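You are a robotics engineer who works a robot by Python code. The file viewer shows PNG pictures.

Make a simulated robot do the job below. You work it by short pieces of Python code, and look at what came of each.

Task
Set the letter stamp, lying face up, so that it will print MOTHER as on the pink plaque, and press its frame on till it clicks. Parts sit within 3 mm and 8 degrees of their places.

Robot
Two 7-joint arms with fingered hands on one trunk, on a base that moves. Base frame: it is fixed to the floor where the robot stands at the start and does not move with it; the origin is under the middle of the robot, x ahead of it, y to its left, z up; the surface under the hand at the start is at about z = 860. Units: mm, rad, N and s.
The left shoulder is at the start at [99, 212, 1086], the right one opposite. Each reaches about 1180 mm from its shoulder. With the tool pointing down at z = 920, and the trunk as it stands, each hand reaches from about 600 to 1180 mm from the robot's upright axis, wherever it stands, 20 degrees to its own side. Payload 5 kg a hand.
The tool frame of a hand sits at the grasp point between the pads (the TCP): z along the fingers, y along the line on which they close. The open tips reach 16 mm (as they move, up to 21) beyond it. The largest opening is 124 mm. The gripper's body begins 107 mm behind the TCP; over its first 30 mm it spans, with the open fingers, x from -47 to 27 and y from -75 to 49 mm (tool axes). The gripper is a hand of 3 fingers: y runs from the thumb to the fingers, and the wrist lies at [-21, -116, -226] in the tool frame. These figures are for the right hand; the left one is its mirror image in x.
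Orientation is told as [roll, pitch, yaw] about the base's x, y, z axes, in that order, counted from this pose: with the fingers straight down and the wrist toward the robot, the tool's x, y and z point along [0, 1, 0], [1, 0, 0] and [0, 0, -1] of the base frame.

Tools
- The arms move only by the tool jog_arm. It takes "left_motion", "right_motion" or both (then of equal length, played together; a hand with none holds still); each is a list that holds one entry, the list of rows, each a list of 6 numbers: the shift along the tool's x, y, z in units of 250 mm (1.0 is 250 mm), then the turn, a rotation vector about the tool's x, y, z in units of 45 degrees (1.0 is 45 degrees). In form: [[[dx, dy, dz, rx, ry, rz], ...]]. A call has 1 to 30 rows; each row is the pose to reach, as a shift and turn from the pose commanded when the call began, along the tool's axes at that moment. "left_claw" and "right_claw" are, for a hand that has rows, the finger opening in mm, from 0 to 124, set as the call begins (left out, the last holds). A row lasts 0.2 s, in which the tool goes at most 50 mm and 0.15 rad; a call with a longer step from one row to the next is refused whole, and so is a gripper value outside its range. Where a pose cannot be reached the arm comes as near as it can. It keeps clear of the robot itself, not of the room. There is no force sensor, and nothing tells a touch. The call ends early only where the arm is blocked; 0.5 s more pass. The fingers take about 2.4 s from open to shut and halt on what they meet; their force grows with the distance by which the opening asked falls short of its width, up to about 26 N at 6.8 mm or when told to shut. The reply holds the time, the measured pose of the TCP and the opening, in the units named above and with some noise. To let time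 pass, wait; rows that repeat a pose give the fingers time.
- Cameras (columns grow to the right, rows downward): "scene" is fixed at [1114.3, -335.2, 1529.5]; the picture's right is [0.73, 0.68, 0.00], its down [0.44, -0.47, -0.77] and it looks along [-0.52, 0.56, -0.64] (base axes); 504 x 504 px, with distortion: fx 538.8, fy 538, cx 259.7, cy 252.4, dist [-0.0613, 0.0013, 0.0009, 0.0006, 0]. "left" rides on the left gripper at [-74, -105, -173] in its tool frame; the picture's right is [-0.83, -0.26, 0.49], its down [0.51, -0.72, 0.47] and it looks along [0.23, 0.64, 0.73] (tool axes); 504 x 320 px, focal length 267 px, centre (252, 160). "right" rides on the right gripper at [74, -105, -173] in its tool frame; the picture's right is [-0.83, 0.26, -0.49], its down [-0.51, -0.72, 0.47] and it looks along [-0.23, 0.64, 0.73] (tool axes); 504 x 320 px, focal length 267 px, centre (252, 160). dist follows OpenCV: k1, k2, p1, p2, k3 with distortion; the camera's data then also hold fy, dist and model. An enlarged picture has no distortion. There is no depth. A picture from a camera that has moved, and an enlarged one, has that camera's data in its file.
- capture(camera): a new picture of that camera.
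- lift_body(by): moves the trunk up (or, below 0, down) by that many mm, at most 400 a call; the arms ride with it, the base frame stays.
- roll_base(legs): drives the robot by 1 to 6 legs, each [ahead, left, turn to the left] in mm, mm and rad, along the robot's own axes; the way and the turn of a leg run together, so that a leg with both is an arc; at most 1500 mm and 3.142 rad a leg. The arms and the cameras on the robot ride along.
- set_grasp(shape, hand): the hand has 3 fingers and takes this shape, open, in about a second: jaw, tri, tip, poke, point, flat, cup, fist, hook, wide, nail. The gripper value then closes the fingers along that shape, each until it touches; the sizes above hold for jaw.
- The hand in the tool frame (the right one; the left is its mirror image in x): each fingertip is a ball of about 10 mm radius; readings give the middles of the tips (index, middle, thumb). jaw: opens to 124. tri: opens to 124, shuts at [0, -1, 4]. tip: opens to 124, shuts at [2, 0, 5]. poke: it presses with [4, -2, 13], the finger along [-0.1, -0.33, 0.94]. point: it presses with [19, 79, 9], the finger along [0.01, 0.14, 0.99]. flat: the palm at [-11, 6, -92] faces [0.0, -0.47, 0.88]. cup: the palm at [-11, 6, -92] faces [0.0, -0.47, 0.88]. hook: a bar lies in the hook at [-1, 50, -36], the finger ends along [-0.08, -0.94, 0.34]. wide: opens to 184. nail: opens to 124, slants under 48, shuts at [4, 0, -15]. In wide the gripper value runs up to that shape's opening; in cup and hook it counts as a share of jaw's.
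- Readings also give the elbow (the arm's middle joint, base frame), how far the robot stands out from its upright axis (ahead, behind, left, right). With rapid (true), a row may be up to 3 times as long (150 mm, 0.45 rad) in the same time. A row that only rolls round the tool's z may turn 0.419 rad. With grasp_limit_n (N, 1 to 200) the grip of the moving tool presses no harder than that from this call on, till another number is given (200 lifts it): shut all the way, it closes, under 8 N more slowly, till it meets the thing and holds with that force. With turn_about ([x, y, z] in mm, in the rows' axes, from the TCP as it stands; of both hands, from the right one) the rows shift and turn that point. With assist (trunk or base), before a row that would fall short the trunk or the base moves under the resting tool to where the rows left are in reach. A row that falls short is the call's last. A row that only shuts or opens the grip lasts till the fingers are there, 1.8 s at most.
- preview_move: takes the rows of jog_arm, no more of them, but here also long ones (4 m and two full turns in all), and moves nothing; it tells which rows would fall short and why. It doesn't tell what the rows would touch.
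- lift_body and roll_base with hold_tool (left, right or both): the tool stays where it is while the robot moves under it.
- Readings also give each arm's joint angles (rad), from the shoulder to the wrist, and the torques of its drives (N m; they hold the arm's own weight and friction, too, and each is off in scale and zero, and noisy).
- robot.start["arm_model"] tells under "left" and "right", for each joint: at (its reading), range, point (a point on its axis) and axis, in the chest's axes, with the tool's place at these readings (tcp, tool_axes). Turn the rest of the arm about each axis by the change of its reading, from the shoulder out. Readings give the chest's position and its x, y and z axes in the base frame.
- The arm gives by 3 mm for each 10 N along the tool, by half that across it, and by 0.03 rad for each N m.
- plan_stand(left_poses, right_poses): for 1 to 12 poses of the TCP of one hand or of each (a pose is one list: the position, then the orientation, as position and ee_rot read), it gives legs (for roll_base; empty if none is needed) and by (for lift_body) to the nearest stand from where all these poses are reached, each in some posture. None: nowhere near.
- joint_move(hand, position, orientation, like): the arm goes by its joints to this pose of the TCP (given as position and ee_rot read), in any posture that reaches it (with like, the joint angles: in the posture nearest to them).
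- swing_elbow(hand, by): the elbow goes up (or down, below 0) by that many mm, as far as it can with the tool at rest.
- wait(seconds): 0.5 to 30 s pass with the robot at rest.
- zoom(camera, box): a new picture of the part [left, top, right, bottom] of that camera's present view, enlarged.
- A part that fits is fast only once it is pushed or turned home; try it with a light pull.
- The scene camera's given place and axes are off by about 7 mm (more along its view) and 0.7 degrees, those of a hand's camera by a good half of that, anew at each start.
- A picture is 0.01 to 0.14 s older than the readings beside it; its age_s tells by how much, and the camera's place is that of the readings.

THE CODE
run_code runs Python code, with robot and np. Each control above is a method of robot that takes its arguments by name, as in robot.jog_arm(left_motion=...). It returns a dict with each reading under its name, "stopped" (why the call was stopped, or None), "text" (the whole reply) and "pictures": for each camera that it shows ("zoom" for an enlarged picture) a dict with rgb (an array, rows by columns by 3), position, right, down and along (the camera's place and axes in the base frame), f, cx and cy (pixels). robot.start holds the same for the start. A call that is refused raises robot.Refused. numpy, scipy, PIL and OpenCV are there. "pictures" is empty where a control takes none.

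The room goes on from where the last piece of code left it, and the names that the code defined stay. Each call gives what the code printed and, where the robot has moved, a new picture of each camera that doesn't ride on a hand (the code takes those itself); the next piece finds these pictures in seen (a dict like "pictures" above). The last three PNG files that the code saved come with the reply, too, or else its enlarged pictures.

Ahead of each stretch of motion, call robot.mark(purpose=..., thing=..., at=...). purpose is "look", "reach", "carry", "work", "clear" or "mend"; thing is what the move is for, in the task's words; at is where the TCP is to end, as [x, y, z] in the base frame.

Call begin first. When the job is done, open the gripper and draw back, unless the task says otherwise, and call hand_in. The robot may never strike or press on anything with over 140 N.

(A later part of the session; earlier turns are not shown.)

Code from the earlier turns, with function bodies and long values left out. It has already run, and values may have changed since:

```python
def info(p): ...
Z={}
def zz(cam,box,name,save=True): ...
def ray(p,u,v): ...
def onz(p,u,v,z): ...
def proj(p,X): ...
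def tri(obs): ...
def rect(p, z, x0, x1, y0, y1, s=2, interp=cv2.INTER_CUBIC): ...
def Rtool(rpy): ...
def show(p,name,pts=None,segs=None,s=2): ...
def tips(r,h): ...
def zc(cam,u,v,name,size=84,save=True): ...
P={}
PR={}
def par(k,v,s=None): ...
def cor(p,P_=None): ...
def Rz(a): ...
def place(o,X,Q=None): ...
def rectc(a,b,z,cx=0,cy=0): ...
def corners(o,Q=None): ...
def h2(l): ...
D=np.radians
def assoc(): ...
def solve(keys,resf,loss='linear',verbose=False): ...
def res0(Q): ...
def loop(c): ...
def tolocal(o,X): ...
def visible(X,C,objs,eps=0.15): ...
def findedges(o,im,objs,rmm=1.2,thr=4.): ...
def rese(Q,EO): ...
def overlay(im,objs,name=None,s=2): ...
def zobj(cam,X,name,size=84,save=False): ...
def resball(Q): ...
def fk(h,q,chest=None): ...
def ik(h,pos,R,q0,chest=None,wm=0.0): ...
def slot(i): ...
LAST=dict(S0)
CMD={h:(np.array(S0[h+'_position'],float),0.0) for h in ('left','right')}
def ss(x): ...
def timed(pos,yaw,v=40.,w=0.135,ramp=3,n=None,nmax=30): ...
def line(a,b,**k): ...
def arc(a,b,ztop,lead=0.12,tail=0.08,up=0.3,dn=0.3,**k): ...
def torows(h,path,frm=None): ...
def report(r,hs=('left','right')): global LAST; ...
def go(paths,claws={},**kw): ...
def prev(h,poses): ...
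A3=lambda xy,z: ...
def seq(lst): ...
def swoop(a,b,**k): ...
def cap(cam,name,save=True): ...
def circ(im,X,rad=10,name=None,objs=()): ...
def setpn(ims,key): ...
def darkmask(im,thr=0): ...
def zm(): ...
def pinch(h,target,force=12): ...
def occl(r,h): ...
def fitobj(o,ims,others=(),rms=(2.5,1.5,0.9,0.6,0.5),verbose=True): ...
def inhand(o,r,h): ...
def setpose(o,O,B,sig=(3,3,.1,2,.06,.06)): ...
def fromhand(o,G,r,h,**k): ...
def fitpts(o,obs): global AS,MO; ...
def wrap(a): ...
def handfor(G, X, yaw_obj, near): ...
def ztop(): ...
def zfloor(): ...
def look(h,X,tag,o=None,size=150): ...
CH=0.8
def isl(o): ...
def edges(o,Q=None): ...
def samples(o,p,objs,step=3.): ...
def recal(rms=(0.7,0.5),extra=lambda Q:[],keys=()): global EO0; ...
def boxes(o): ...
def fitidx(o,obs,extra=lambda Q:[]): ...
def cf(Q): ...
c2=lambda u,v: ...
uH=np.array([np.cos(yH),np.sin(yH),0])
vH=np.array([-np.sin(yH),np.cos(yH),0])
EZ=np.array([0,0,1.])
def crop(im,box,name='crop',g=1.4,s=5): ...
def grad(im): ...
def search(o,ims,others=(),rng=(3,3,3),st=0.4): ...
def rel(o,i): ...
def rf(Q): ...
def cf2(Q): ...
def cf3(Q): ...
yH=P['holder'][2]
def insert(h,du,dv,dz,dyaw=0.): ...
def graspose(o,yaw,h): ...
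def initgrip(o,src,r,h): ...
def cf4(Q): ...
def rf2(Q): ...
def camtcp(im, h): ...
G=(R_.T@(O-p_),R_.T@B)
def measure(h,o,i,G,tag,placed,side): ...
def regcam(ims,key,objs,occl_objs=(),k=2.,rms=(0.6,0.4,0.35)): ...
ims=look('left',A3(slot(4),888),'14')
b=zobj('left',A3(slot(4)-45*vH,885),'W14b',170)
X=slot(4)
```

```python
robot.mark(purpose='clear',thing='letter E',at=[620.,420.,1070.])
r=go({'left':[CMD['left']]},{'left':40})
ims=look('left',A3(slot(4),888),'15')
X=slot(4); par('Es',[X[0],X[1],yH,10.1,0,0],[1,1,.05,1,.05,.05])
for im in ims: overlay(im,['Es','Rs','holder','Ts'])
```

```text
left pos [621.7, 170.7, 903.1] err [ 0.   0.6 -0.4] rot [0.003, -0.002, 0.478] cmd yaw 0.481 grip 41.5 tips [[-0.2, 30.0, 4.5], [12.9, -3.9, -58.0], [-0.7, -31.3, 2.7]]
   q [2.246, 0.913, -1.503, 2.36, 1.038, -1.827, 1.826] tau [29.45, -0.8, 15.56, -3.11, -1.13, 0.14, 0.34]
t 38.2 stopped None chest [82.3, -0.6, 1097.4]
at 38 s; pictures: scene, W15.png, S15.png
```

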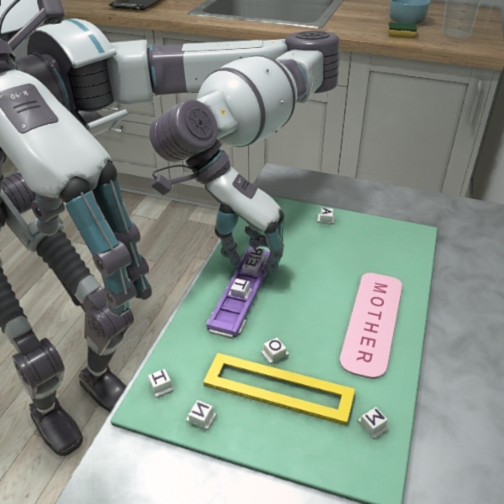

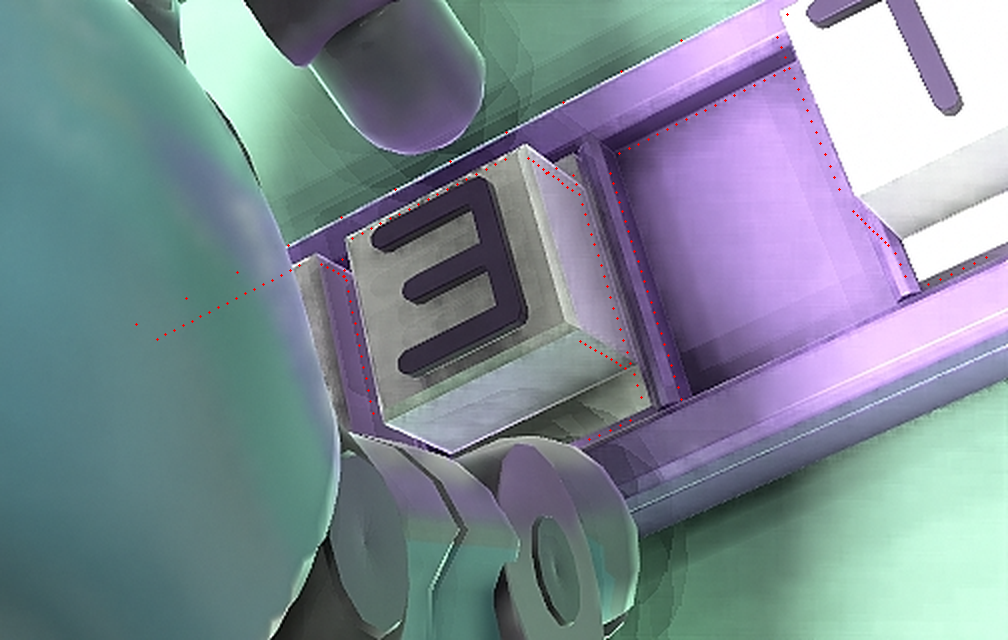

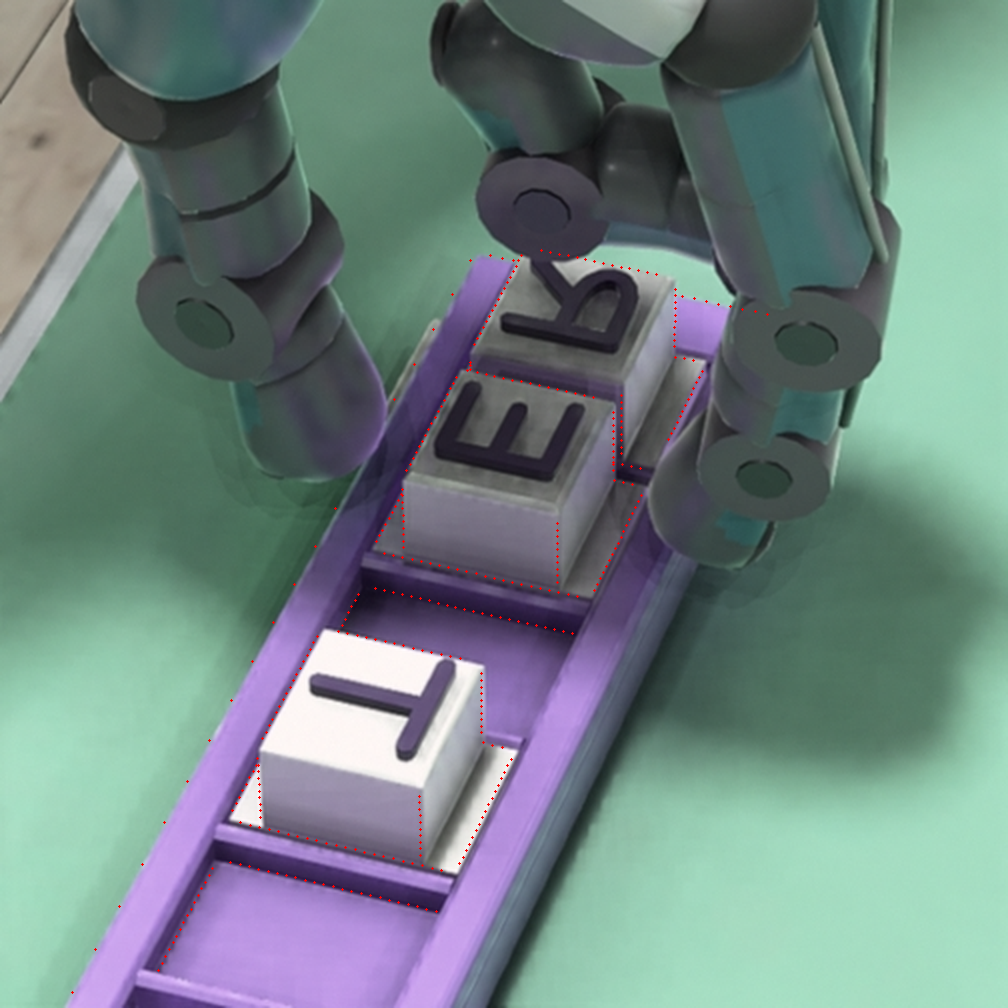

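```python
def rise(a,b,**k):
    s=np.linspace(0,1,400); m=ss((s-0.08)/0.92)
    pos=a[0]+(b[0]-a[0])*m[:,None]; pos[:,2]=a[0][2]+(b[0][2]-a[0][2])*(1-(1-s)**2)
    return timed(pos,a[1]+(b[1]-a[1])*m,**k)
pl=rise(CMD['left'],(np.array([620.,420,1070]),D(-30)),v=36,ramp=4); n=len(pl)
tg=graspose('H',P['H'][2],'right'); hov=(tg[0]+24*EZ,tg[1])
pr=swoop(CMD['right'],hov,v=36,ramp=4,n=n); print(n,[np.round(p).tolist() for p,y in pl[:5]])
robot.mark(purpose='reach',thing='letter H',at=[float(x) for x in tg[0]])
r=robot.set_grasp(shape='tip',hand='right')
r=go({'left':pl,'right':pr},{'right':42})
```

```text
13 [[622.0, 170.0, 912.0], [622.0, 170.0, 928.0], [622.0, 175.0, 953.0], [621.0, 195.0, 979.0], [621.0, 221.0, 999.0]]
left pos [619.8, 420.8, 1068.5] err [-0.2  0.8 -1.5] rot [-0.002, -0.006, -0.527] cmd yaw -0.524 grip 41.3 tips [[-0.2, 30.0, 4.5], [13.2, -3.6, -57.5], [-0.7, -31.3, 2.7]]
   q [2.327, 1.48, -1.229, 2.004, 1.763, -1.339, 0.045] tau [17.93, -5.59, 16.94, -4.74, 0.18, 1.6, 0.48]
right pos [691.0, -93.3, 915.3] err [ 0.5  0.6 -1.3] rot [-0.001, 0.0, -0.318] cmd yaw -0.321 grip 41.0 tips [[1.1, 30.7, 5.2], [-13.3, -5.0, -57.1], [0.0, -31.7, 2.5]]
   q [2.224, 0.738, -1.466, 2.162, 1.005, -1.749, 1.656] tau [46.87, 0.41, 12.48, -2.83, -1.06, -0.31, -0.12]
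t 42.3 stopped None chest [82.7, -0.5, 1099.0]
at 42 s; pictures: scene
```

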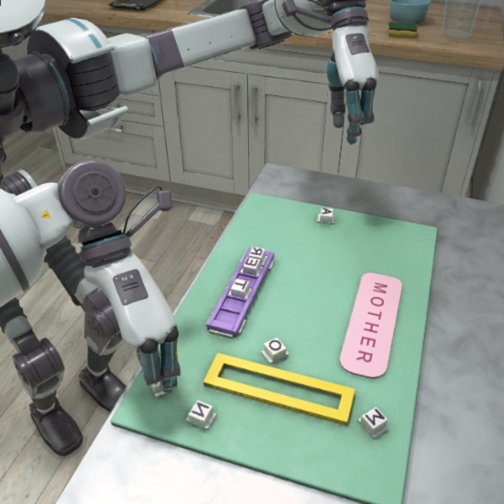

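```python
ims=look('right',A3(P['H'],897),'16',size=170)
TP16=tips(LAST,'right')
for im in ims: circ(im,TP16[[0,2]],objs=['H','N','frame'])
cap('left','L16',False); overlay('L16',['Es','Rs','holder','Ts','O','frame'])
```

```text
at 42 s; pictures: W16.png, S16.png, L16.png
```

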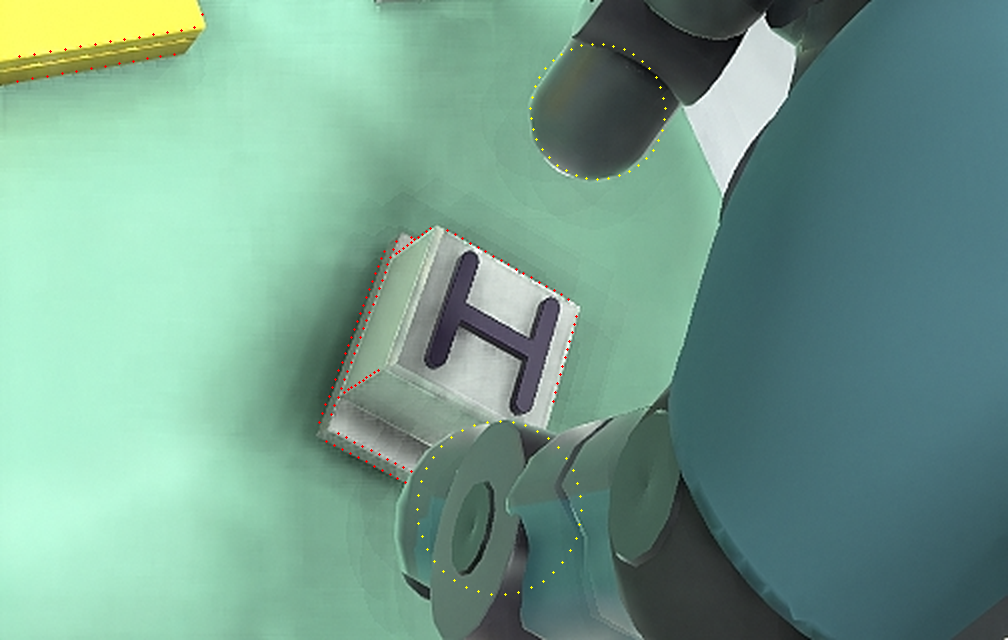

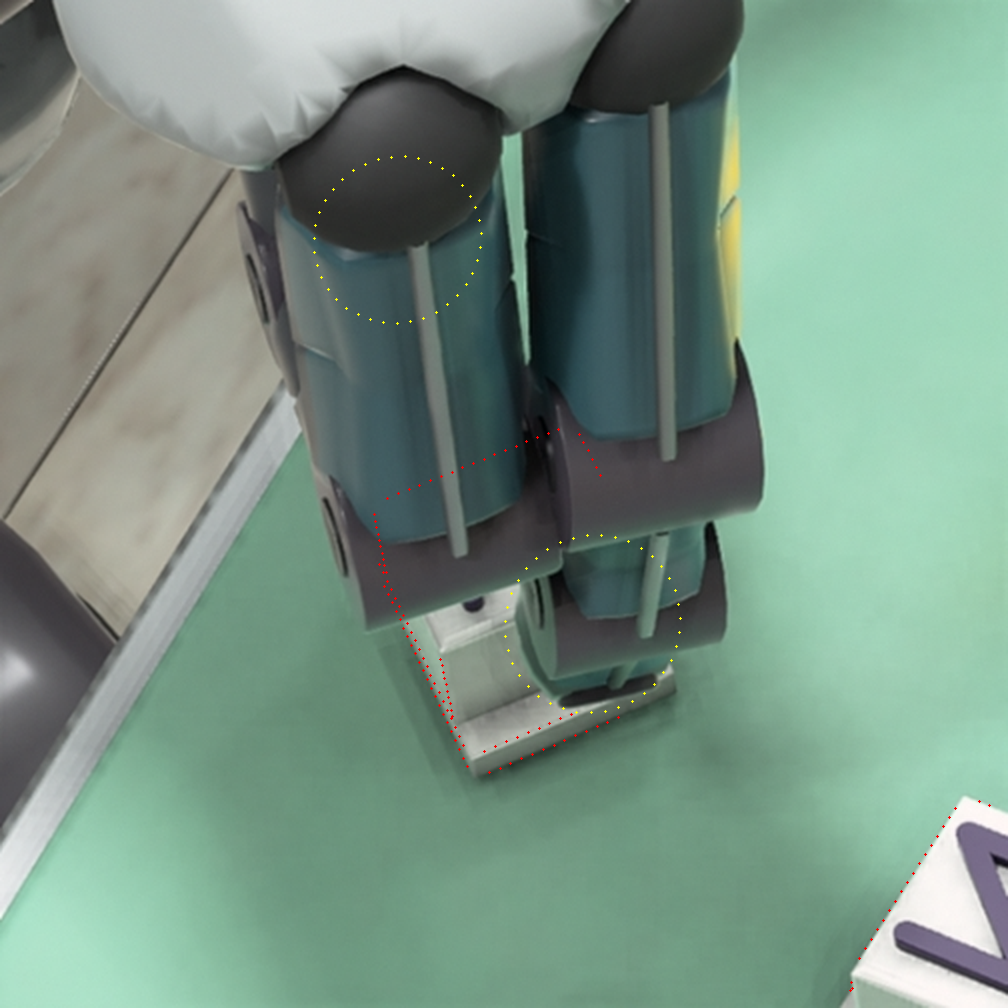

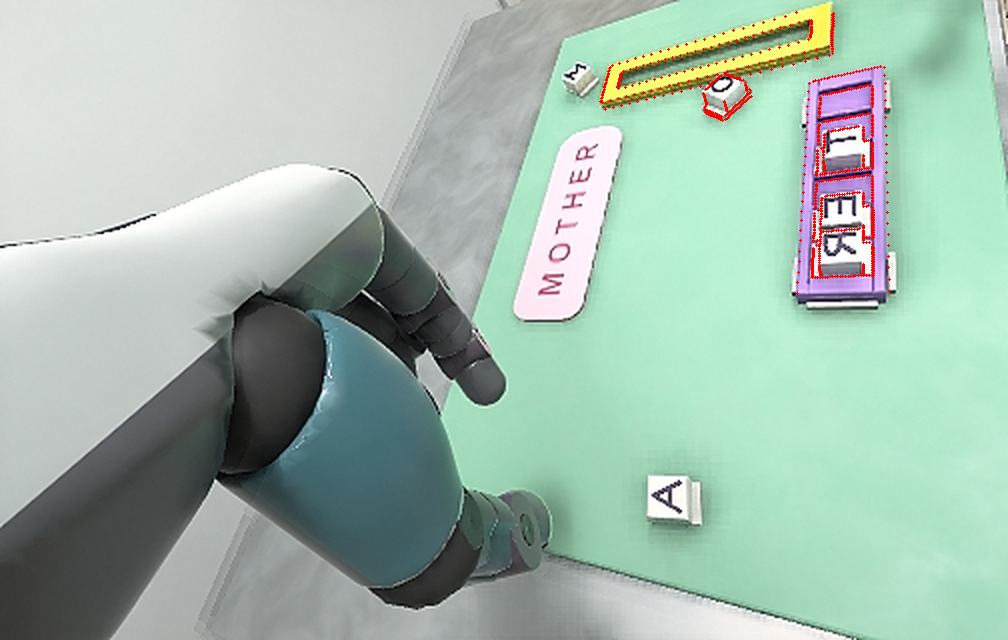

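```python
regcam(['W16'],'pn16',['H','frame'])
pc=camtcp('W16','right')[0]; print(pc.round(1),CMD['right'][0].round(1))
e=(pc+np.array(LAST['right_position']))/2-CMD['right'][0]; print(e.round(1))
tg=graspose('H',P['H'][2],'right')
r=pinch('right',(tg[0]-0.7*e,tg[1]),9)
ims=look('right',A3(P['H'],885),'17')
initgrip('Hh','H',r,'right')
for im in ims: overlay(im,['Hh'])
```

```text
cam search [0.  0.  0.5]
pn16 [ 0.0181 -0.117  -0.0659  0.0001 -0.      0.0004] [('W16', 'H', 55, 0.48), ('W16', 'frame', 20, 0.01)]
[691.8 -92.2 916.5] [690.5 -93.9 916.6]
[ 1.   1.2 -0.7]
right pos [690.3, -94.7, 896.0] err [0.5 0.1 3. ] rot [-0.001, 0.0, -0.318] cmd yaw -0.321 grip 41.0 tips [[1.1, 30.7, 5.2], [-13.3, -5.0, -57.1], [0.0, -31.7, 2.5]]
   q [2.192, 0.744, -1.48, 2.171, 0.969, -1.735, 1.667] tau [46.39, 0.97, 12.16, -2.26, -1.31, -0.14, -0.15]
t 43.4 stopped None chest [82.7, -0.5, 1099.1]
right pos [690.3, -95.0, 895.7] err [ 0.5 -0.2  2.7] rot [-0.001, 0.0, -0.318] cmd yaw -0.321 grip 21.8 tips [[1.9, 17.4, 4.9], [-13.0, -5.1, -63.3], [-0.7, -21.4, 3.3]]
   q [2.192, 0.745, -1.48, 2.171, 0.969, -1.735, 1.667] tau [45.27, -0.96, 11.99, -0.7, -1.18, -0.01, -0.19]
t 45.1 stopped None chest [82.7, -0.6, 1099.0]
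at 45 s; pictures: scene, W17.png, S17.png
```

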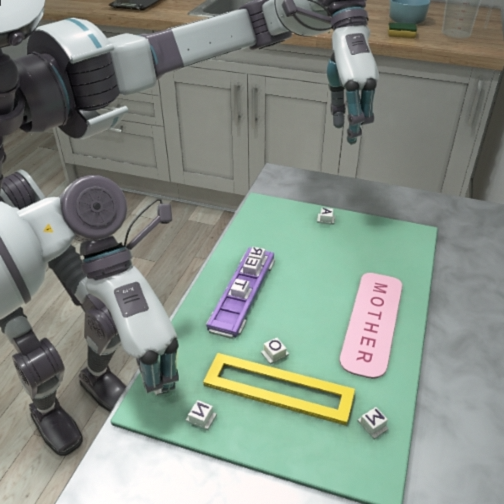

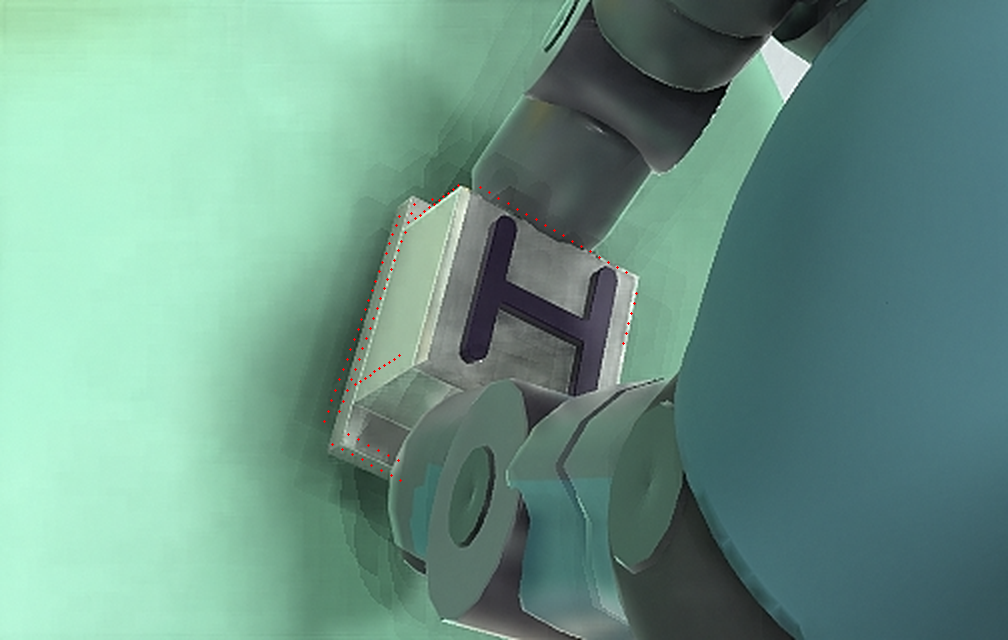

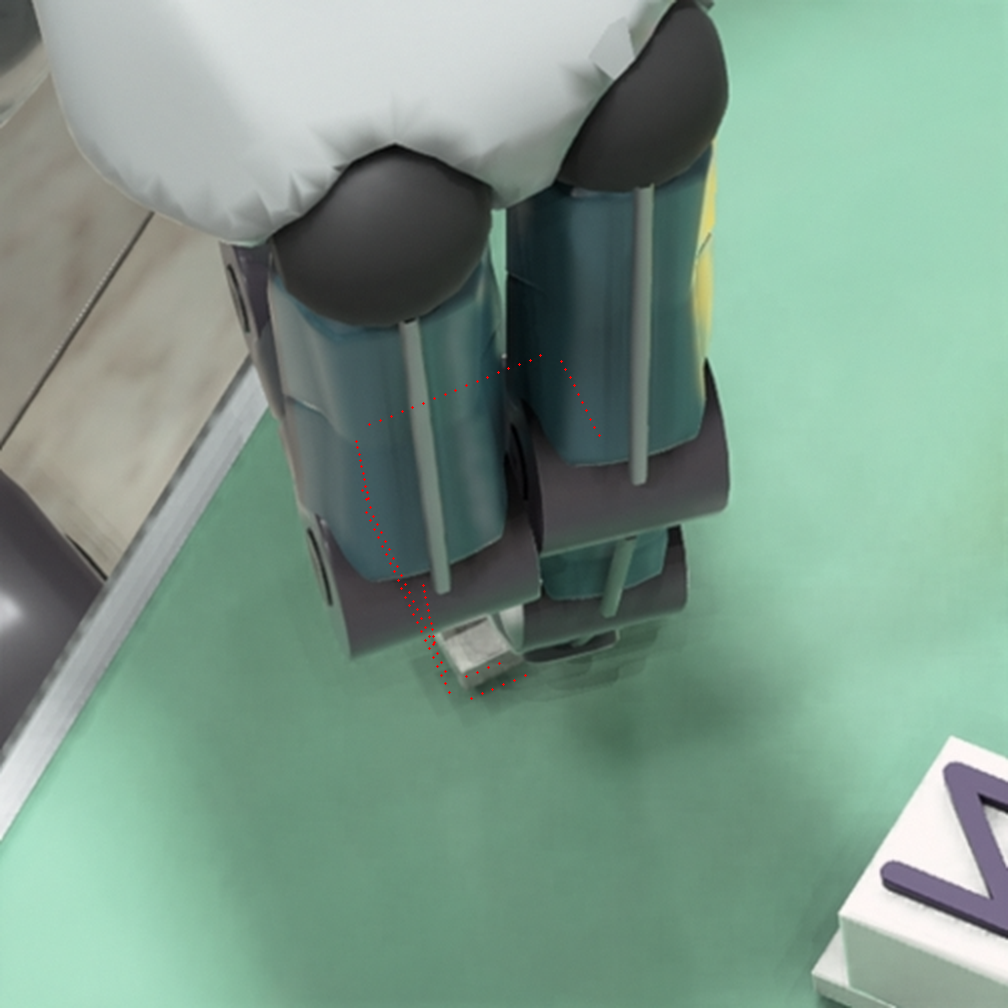

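```python
def cfR(Q):   # corners as the right hand camera sees them
    d,w,h,L,W,t=Q['ld']
    return np.array([[d/2-.3,-w/2+.3,h-.5],[d/2-.3,w/2-.3,h-.5],[-d/2,w/2,h-CH],[-L/2,W/2,t],[-L/2,W/2,0],[L/2,W/2,t]])
par('pn17',np.zeros(6),[1,1,1,.002,.002,.002]); Z['W17']['pn']='pn17'
obs=[('W17',cfR,[(638,276),(462,185),(414,365),(343,447),(329,455),(413,197)]),('S17',lambda Q:np.array([[Q['ld'][3]/2,-Q['ld'][4]/2,Q['ld'][5]]]),[(468,673)])]
def rf2(Q): return [(proj(cor(Z[im],Q),place('Hh',c(Q),Q))-np.array(h2(pts)))/(1.0 if im[0]=='W' else 3) for im,c,pts in obs]
solve(['Hh','pn17'],rf2,'soft_l1',True); print([x.round(1).ravel() for x in rf2(P)])
p_,R_=camtcp('W17','right'); O=place('Hh',np.zeros((1,3)))[0]; B=(place('Hh',np.eye(3))-O).T; G=(R_.T@(O-p_),R_.T@B)
print(p_.round(1),'in hand',G[0].round(1),G[1].round(3))
circ('W17',(p_+np.array(LAST['right_fingertips'])@R_.T)[[0,2]],objs=['Hh'])
```

```text
cost 3.785187384878208 26
Hh [688.227 -91.934  -0.25    1.001  -0.014   0.004] +- [0.736 0.73  0.009 0.615 0.013 0.013]
pn17 [-0.951 -0.065  0.367  0.    -0.001  0.   ] +- [0.841 0.747 0.92  0.002 0.002 0.002]
[array([ 0.3, -1. ,  0.4,  1.7, -0.2,  0.3,  0.3, -1.2, -0.5, -0.2, -0.5,  0.6]), array([-0.4,  0.3])]
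[691.4 -93.4 895.6] in hand [ 0.4 -3.4 23. ] [[ 0.067  0.998  0.014]
 [ 0.998 -0.067  0.002]
 [ 0.003  0.014 -1.   ]]
at 45 s; pictures: W17.png
```

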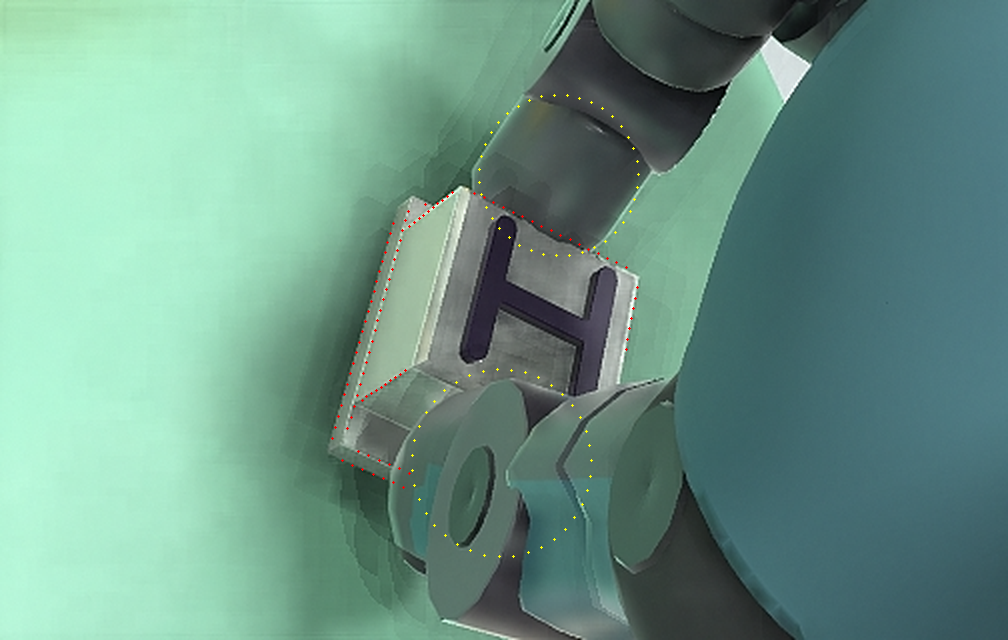

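```python
G=(G[0]+np.array([0,0.5,0.3]),G[1])
tg=handfor(G,A3(slot(3),ztop()+8),yH,D(25)); print(tg)
path=arc(CMD['right'],tg,944,lead=0.10,tail=0.2,up=0.25,dn=0.26,v=30,ramp=5); print(len(path),[np.round(p).tolist() for p,y in path])
robot.mark(purpose='carry',thing='letter H',at=[float(x) for x in tg[0]-12*EZ])
r=go({'right':path})
```

```text
(array([636.1354132 , 143.95238096, 917.90009282]), np.float64(0.36923296884326234))
15 [[690.0, -95.0, 899.0], [690.0, -95.0, 910.0], [690.0, -94.0, 927.0], [686.0, -80.0, 942.0], [680.0, -52.0, 944.0], [674.0, -25.0, 944.0], [668.0, 3.0, 944.0], [662.0, 31.0, 944.0], [655.0, 58.0, 944.0], [649.0, 86.0, 944.0], [643.0, 113.0, 944.0], [638.0, 135.0, 944.0], [636.0, 144.0, 935.0], [636.0, 144.0, 924.0], [636.0, 144.0, 918.0]]
right pos [637.0, 143.2, 918.0] err [ 0.9 -0.8  0.1] rot [0.005, 0.005, 0.369] cmd yaw 0.369 grip 19.9 tips [[1.9, 17.4, 4.9], [-13.0, -2.8, -70.6], [0.5, -21.9, 2.5]]
   q [2.22, 0.387, -1.463, 2.073, 1.021, -1.496, 1.318] tau [49.05, 0.3, 13.23, -2.3, -1.19, 0.27, 0.09]
t 48.5 stopped None chest [82.9, 1.0, 1099.5]
at 49 s; pictures: scene
```

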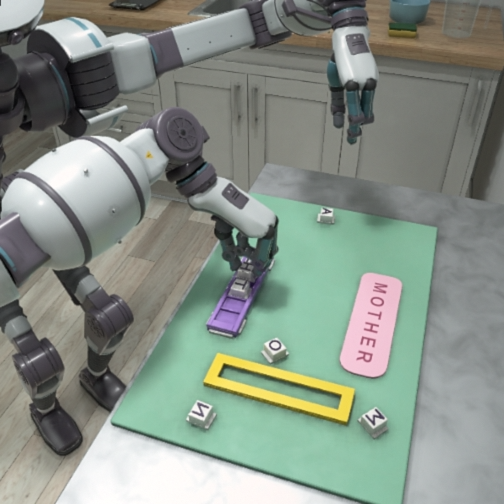

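```python
def look3(i,tag,z=895):
    ims=look('right',A3(slot(i),z),tag)
    b=zobj('right',A3(slot(i)+45*vH,890),'W'+tag+'b',170); b['occ']=occl(LAST,'right')
    c=zobj('left',A3(slot(i),z),'V'+tag,60); c['occ']=occl(LAST,'right')
    return ims+('W'+tag+'b','V'+tag)
ims=look3(3,'18')
R=Rtool(LAST['right_ee_rot']); setpose('Hh',(CMD['right'][0]+np.array(LAST['right_position']))/2+R@G[0],R@G[1])
PL=['Ts','Es','Rs']
for im in ['W18','S18','V18']: overlay(im,['Hh','holder']+PL)
```

```text
at 49 s; pictures: W18.png, S18.png, V18.png
```

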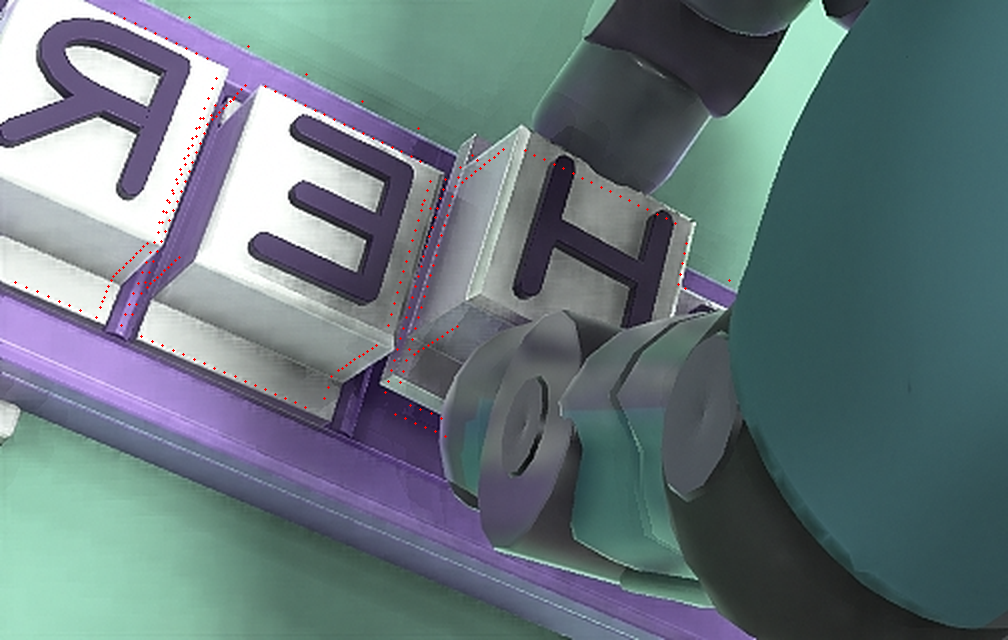

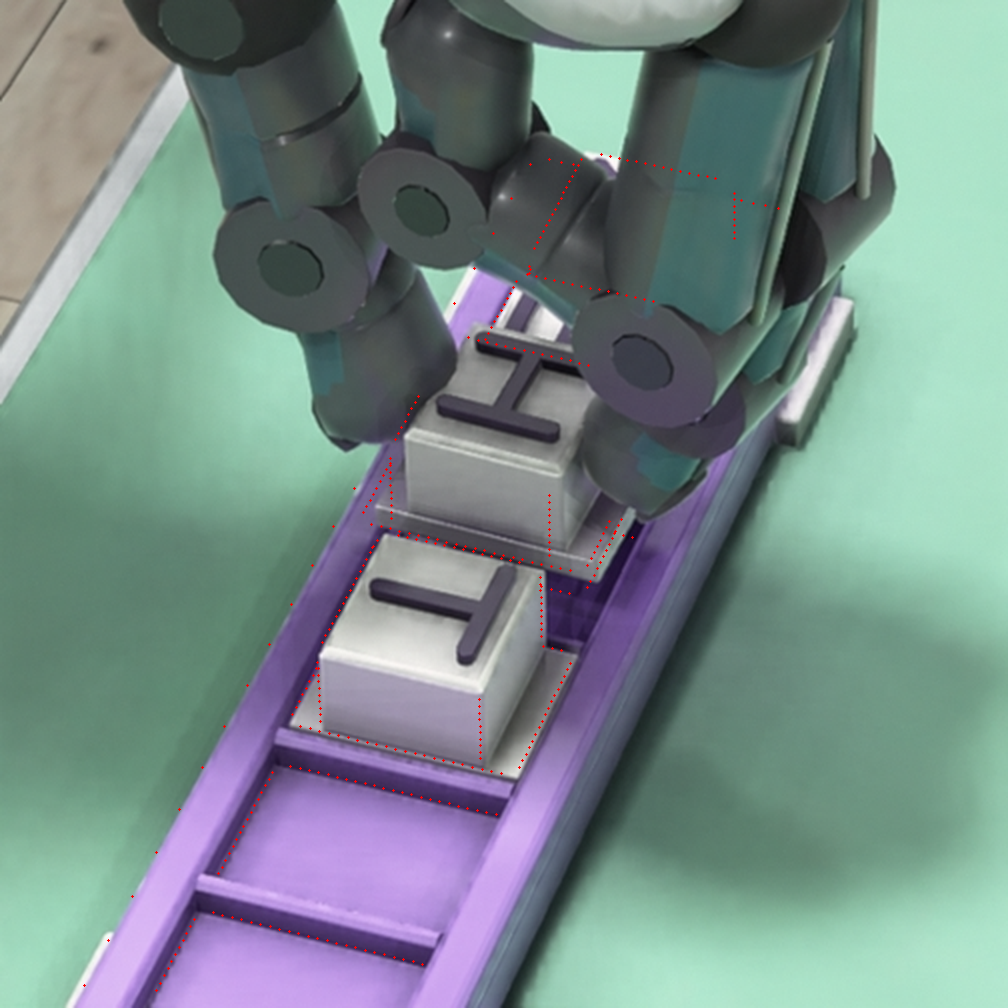

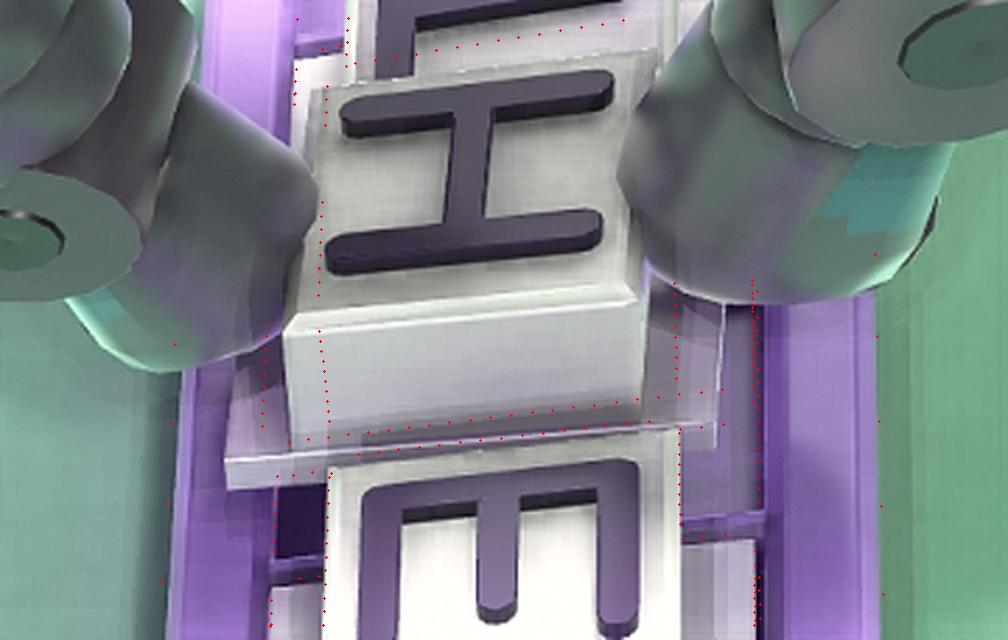

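```python
for k in ['Es','Rs']: PR[k]=(P[k].copy(),np.array([.6,.6,.02,.2,.003,.003]))
fitobj('Es',['S15'],others=['Rs','holder'],rms=(0.5,0.4)); fitobj('Rs',['S11','S15'],others=['Es','holder'],rms=(0.5,0.4))
for k,i in [('Es',4),('Rs',5)]: rel(k,i)
c=zobj('left',A3(slot(5),885),'V18b',84); c['occ']=occl(LAST,'right')
regcam(['W18','W18b'],'pn18',['holder','Es','Rs'],['Hh'])
regcam(['V18b'],'pnV',['holder','Es','Rs'],['Hh']); Z['V18']['pn']='pnV'
def cfV(Q):
    d,w,h,L,W,t=Q['ld']
    return np.array([[d/2-.4,-w/2+CH,h],[-d/2+.4,-w/2+CH,h],[d/2,w/2,h-CH],[-d/2,w/2,h-CH],[L/2,W/2,t],[-L/2,W/2,t],[L/2,W/2,0],[-L/2,W/2,0]])
PR['Hh']=(P['Hh'].copy(),np.array([3,3,.1,3,.08,.08]))
fitidx('Hh',[('W18',cfR,[(695,221),(525,124),(470,297),(392,376),(381,385),(475,133)]),
 ('S18',lambda Q:cf3(Q)[[0,1,2,3,5,6]],[(475,324),(404,436),(565,474),(375,506),(598,562),(598,581)]),
 ('V18',cfV,[(313,87),(657,47),(283,334),(641,301),(225,459),(717,423),(228,489),(717,447)])])
X=rel('Hh',3)
p_,R_=camtcp('W18','right'); O=place('Hh',np.zeros((1,3)))[0]; print(p_.round(1),'in hand',(R_.T@(O-p_)).round(1))
for im in ['W18','V18b','V18']: overlay(im,['Hh','holder']+PL)
```

```text
Es xy [620.55 170.43] yaw 24.8 dz,tilt [10.1  0.   0. ] sd [0.177 0.192 0.009 0.191 0.003 0.003] [('S15', 50, 0.45)]
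Rs xy [607.57 197.89] yaw 25.7 dz,tilt [10.1 -0.  -0. ] sd [0.197 0.222 0.006 0.205 0.003 0.003] [('S11', 24, 0.47), ('S15', 31, 0.31)]
Es vs pocket u,v,z [-0.04  0.    0.08] yaw -0.2 tilt [0. 0.]
Rs vs pocket u,v,z [-0.2   0.35  0.1 ] yaw 0.7 tilt [-0. -0.]
cam search [-1.25 -0.75  0.5 ]
pn18 [-1.1037 -0.7664  0.316   0.0003  0.0006  0.0002] [('W18', 'holder', 10, 0.32), ('W18', 'Es', 59, 0.81), ('W18', 'Rs', 22, 0.84), ('W18b', 'holder', 29, 0.18), ('W18b', 'Es', 59, 1.02), ('W18b', 'Rs', 62, 0.67)]
cam search [-0.25 -0.5  -0.5 ]
pnV [-0.1432 -0.3508 -0.1759  0.0009  0.0003  0.0005] [('V18b', 'holder', 44, 0.74), ('V18b', 'Es', 38, 0.35), ('V18b', 'Rs', 74, 0.19)]
[array([-1.8, -0.1, -2.5,  2.3, -3.7,  2.2, -0.2,  0.2, -2.4,  0.2, -1.9,  1.6]), array([-0.1, -1.2, -0.2, -0.9, -1.9, -0.8, -0.1,  0.5, -0.8, -0.2, -0.5,  1.7]), array([-0.2, -1.8, -4.3, -2.5,  0.5, -1.9, -0.9, -2.6, -0.3,  0.4, -1.4, -2. , -0.2,  2.1, -1.9,  3.7])]
[634.39 145.85] 22.8 [24.2  0.1 -0.8]
Hh vs pocket u,v,z [ 2.12  1.88 14.17] yaw -2.2 tilt [ 0.1 -0.8]
[637.8 145.5 919.6] in hand [ 1.4 -2.9 23.9]
at 49 s; pictures: W18.png, V18b.png, V18.png
```

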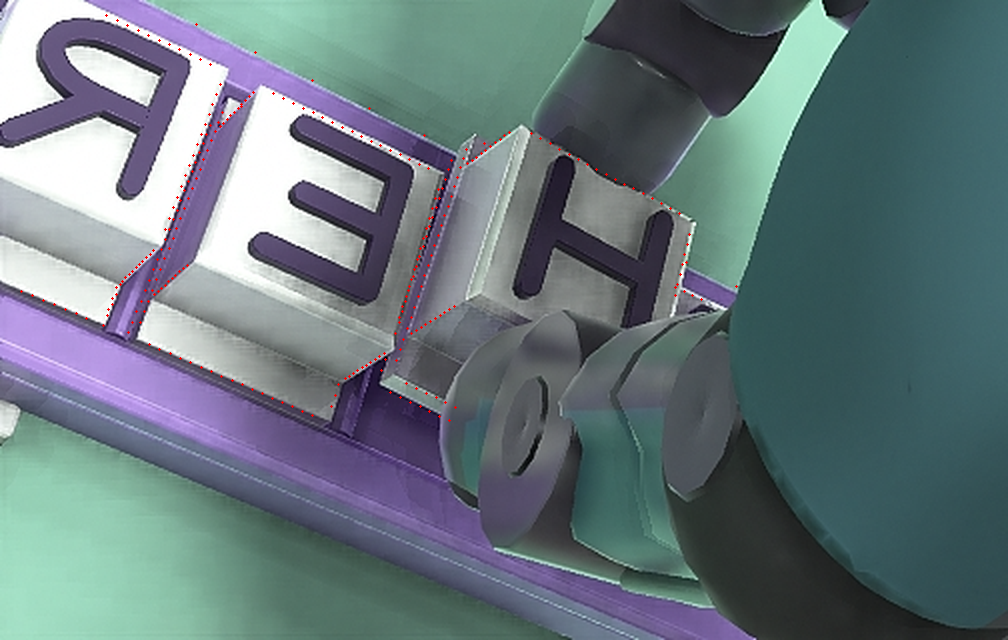

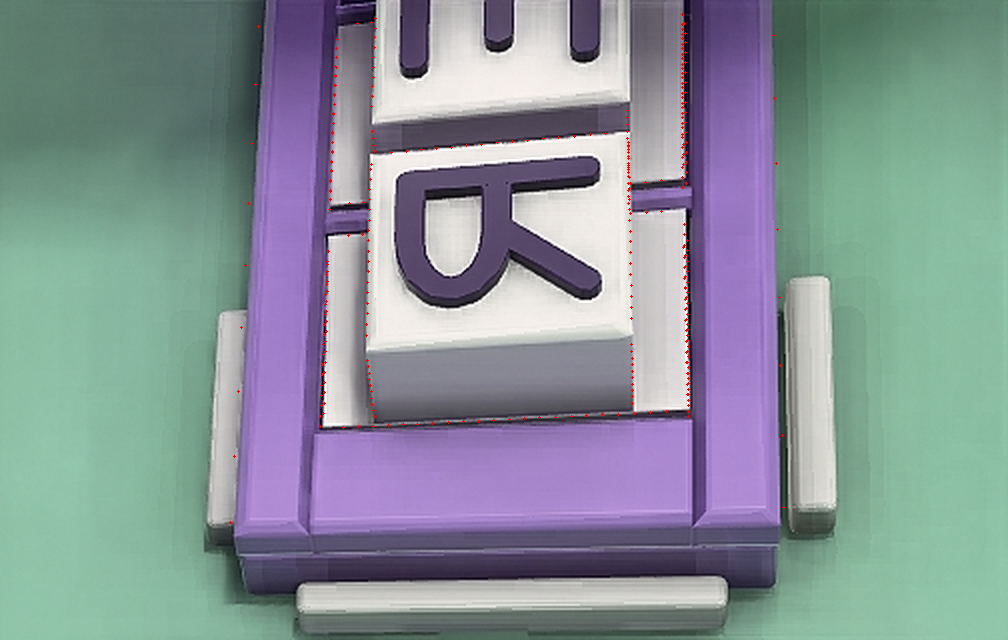

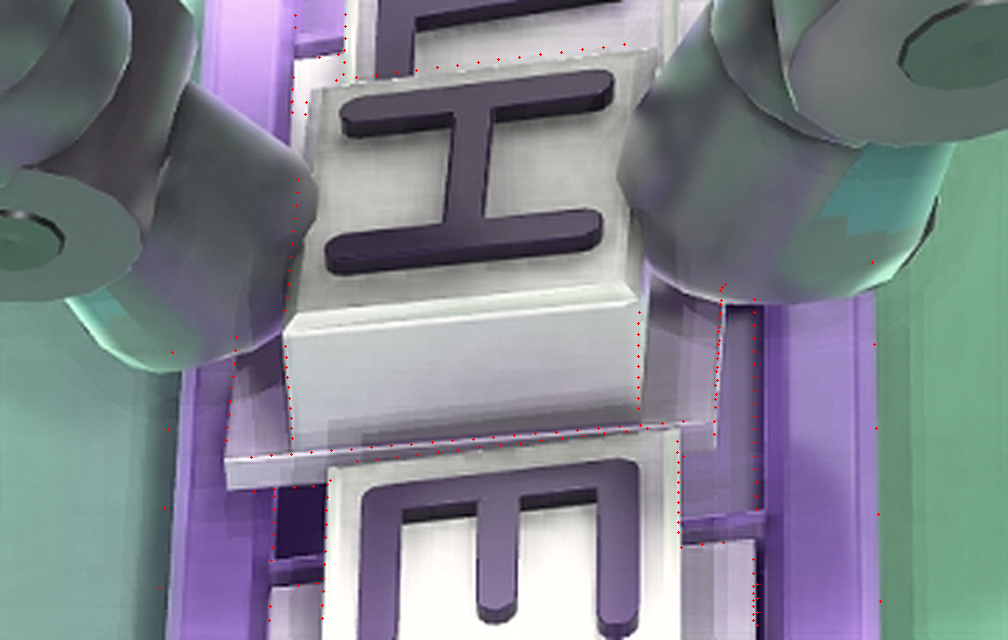

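```python
p0,y0=CMD['right']; lat=-2.1*uH-1.9*vH
r=go({'right':[(p0+lat*0.6-2*EZ,y0+D(1.3)),(p0+lat-5*EZ,y0+D(2.2)),(p0+lat-7.5*EZ,y0+D(2.2))]})
```

```text
right pos [636.4, 140.4, 912.0] err [ 1.4 -0.9  1.6] rot [0.003, 0.002, 0.404] cmd yaw 0.408 grip 20.8 tips [[1.9, 17.4, 4.9], [-13.0, -2.8, -70.6], [0.5, -21.9, 2.5]]
   q [2.208, 0.401, -1.468, 2.082, 1.014, -1.47, 1.286] tau [49.59, 1.59, 12.84, -2.32, -1.07, 0.42, -0.05]
t 49.4 stopped None chest [82.7, 1.0, 1099.6]
at 49 s; pictures: scene
```

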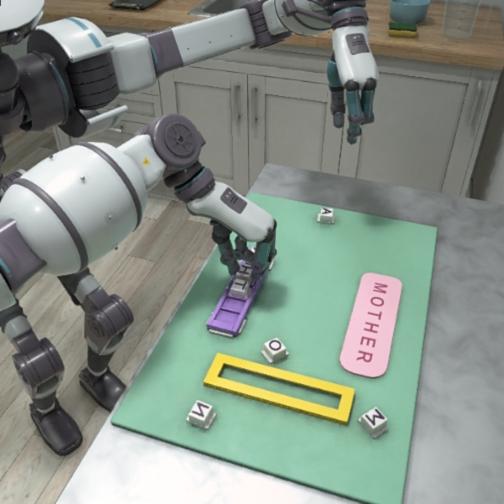

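```python
def track(o,i,tag,guess,placed,regobjs):
    ims=look3(i,tag,z=890)
    c=zobj('left',A3(slot(5),885),'V'+tag+'b',84)
    X=slot(i)+guess[0]*uH+guess[1]*vH
    par(o,[X[0],X[1],yH+guess[3],10.05+guess[2],P[o][4],P[o][5]],[2,2,.03,2,.03,.03])
    regcam(['W'+tag,'W'+tag+'b'],'pn'+tag,['holder']+regobjs,[o])
    regcam(['V'+tag+'b'],'pnV'+tag,['holder','Es','Rs'],[o]); Z['V'+tag]['pn']='pnV'+tag
    v3=['W'+tag,'S'+tag,'V'+tag]
    search(o,v3,others=placed+['holder'],rng=(2.4,2.4,3.2),st=0.3); PR[o]=(P[o].copy(),PR[o][1])
    fitobj(o,v3,others=placed+['holder'],rms=(0.4,0.3)); X=rel(o,i)
    for im in v3: overlay(im,[o,'holder']+placed)
    return X
X=track('Hh',3,'19',(0,0,6.7,0),PL,['Es','Rs'])
```

```text
cam search [-1.25 -1.75  0.  ]
pn19 [-0.9294 -1.6099 -0.367   0.0014 -0.0005 -0.0002] [('W19', 'holder', 9, 0.06), ('W19', 'Es', 46, 0.51), ('W19', 'Rs', 21, 0.43), ('W19b', 'holder', 39, 0.64), ('W19b', 'Es', 44, 0.67), ('W19b', 'Rs', 61, 0.46)]
cam search [ 0.  -0.5  0. ]
pnV19 [-0.2156 -0.3166 -0.3038  0.0007  0.      0.0004] [('V19b', 'holder', 43, 0.59), ('V19b', 'Es', 37, 0.38), ('V19b', 'Rs', 75, 0.2)]
search Hh [-0.9  0.9  0.4]
Hh xy [631.94 144.76] yaw 25.1 dz,tilt [17.2  4.8  0.4] sd [0.122 0.187 0.004 0.151 0.019 0.006] [('W19', 37, 0.53), ('S19', 28, 0.65), ('V19', 36, 0.21)]
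Hh vs pocket u,v,z [-0.57  1.94  7.2 ] yaw 0.1 tilt [4.8 0.4]
at 49 s; pictures: W19.png, S19.png, V19.png
```

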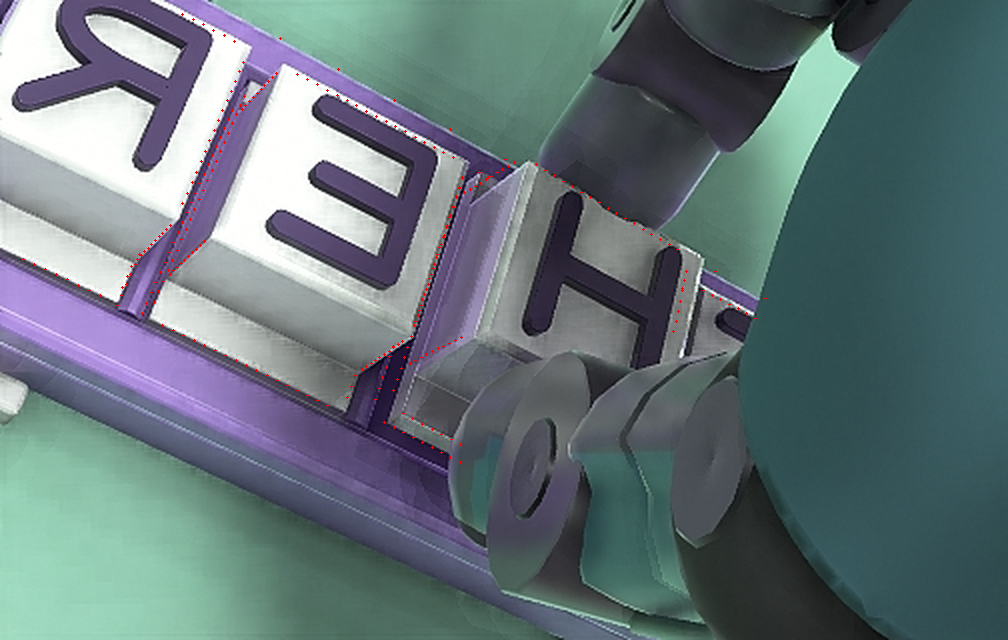

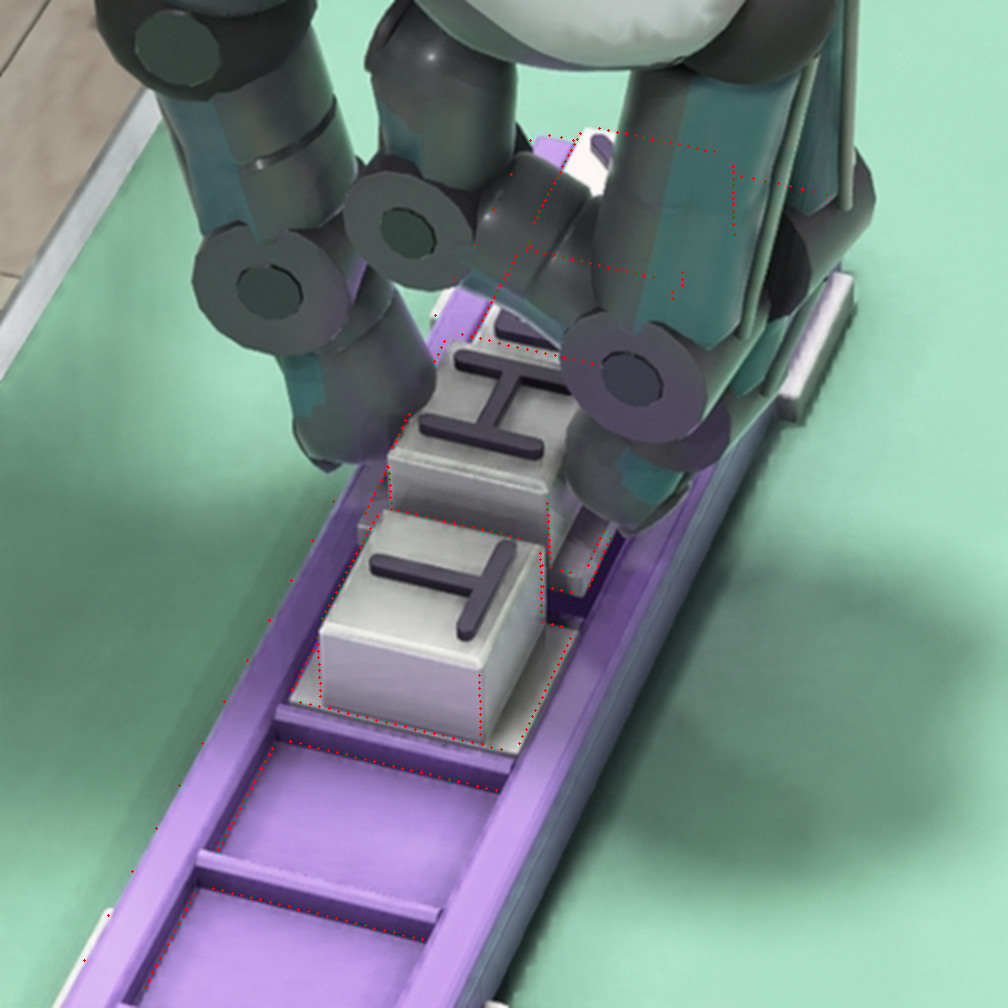

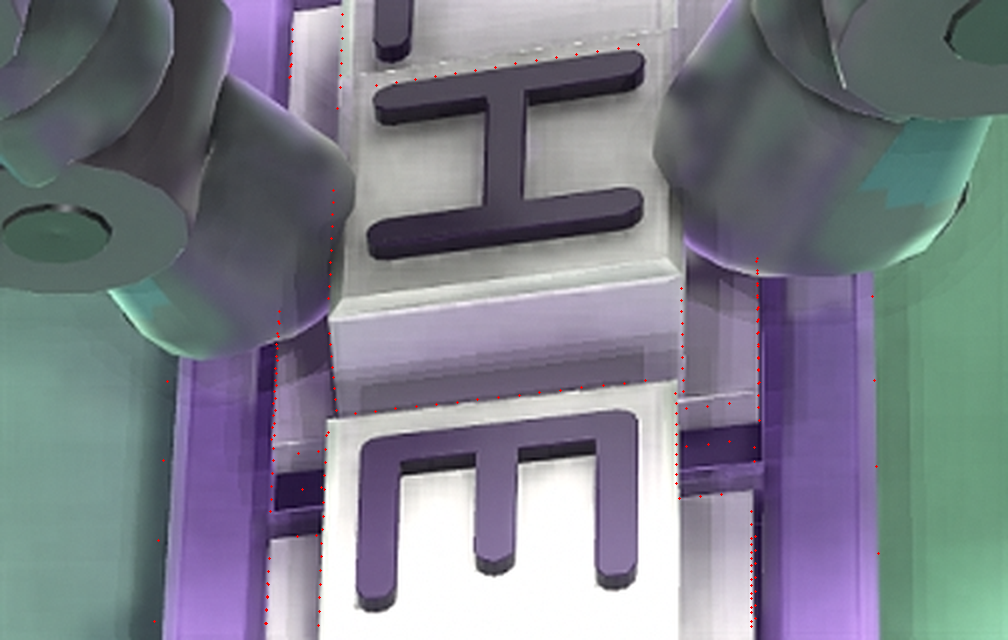

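```python
PR['Hh']=(np.array([*slot(3)[:2],yH,17,0,0]),np.array([3,3,.1,3,.05,.05]))
fitidx('Hh',[('W19',cfR,[(704,258),(530,162),(478,334),(400,414),(388,422),(481,172)]),
 ('S19',lambda Q:cf3(Q)[[0,1,2,3,5,6]],[(452,341),(388,458),(548,494),(358,527),(581,580),(581,597)]),
 ('V19',lambda Q:cfV(Q)[2:],[(330,321),(683,274),(273,444),(759,393),(274,474),(759,422)])])
X=rel('Hh',3)
```

```text
[array([-1.7, -0.8, -0.6,  1. , -2.2,  1.8,  0.4,  0.3, -1.6,  1.1, -1.7,  0.5]), array([-0.6, -0.3, -0.8, -1.1, -1.1, -1.3, -0.9,  0.4, -0.3, -0.8, -0.1,  1.8]), array([-0.8, -3.4, -1.1, -2.5, -1.2,  0.1, -1. , -2.5,  0.1,  1.5, -1.2,  0.5])]
[633.12 142.69] 25.3 [17.4  0.4 -0. ]
Hh vs pocket u,v,z [-0.38 -0.44  7.38] yaw 0.3 tilt [ 0.4 -0. ]
at 49 s; pictures: none, as the robot has not moved
```

```python
p0,y0=CMD['right']; lat=0.3*uH+0.3*vH
r=go({'right':[(p0+lat-2.3*EZ,y0),(p0+lat-4.7*EZ,y0),(p0+lat-6.7*EZ,y0)]})
ims=look3(3,'20',z=888); Z['V20']['pn']='pnV19'
X=slot(3); par('Hs',[X[0],X[1],yH,10.1,0,0],[.6,.6,.02,.2,.003,.003])
for im in ['W20','S20','V20']: overlay(im,['Hs','holder']+PL)
```

```text
right pos [635.8, 140.9, 905.3] err [ 0.6 -0.8  1.6] rot [0.003, 0.002, 0.404] cmd yaw 0.408 grip 20.9 tips [[1.9, 17.4, 4.9], [-13.0, -2.8, -70.6], [0.5, -21.9, 2.5]]
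   q [2.199, 0.4, -1.473, 2.086, 1.002, -1.47, 1.292] tau [48.26, 0.71, 12.96, -1.54, -1.22, 0.46, -0.16]
t 50.3 stopped None chest [82.7, 0.9, 1099.5]
at 50 s; pictures: scene, W20.png, S20.png, V20.png
```

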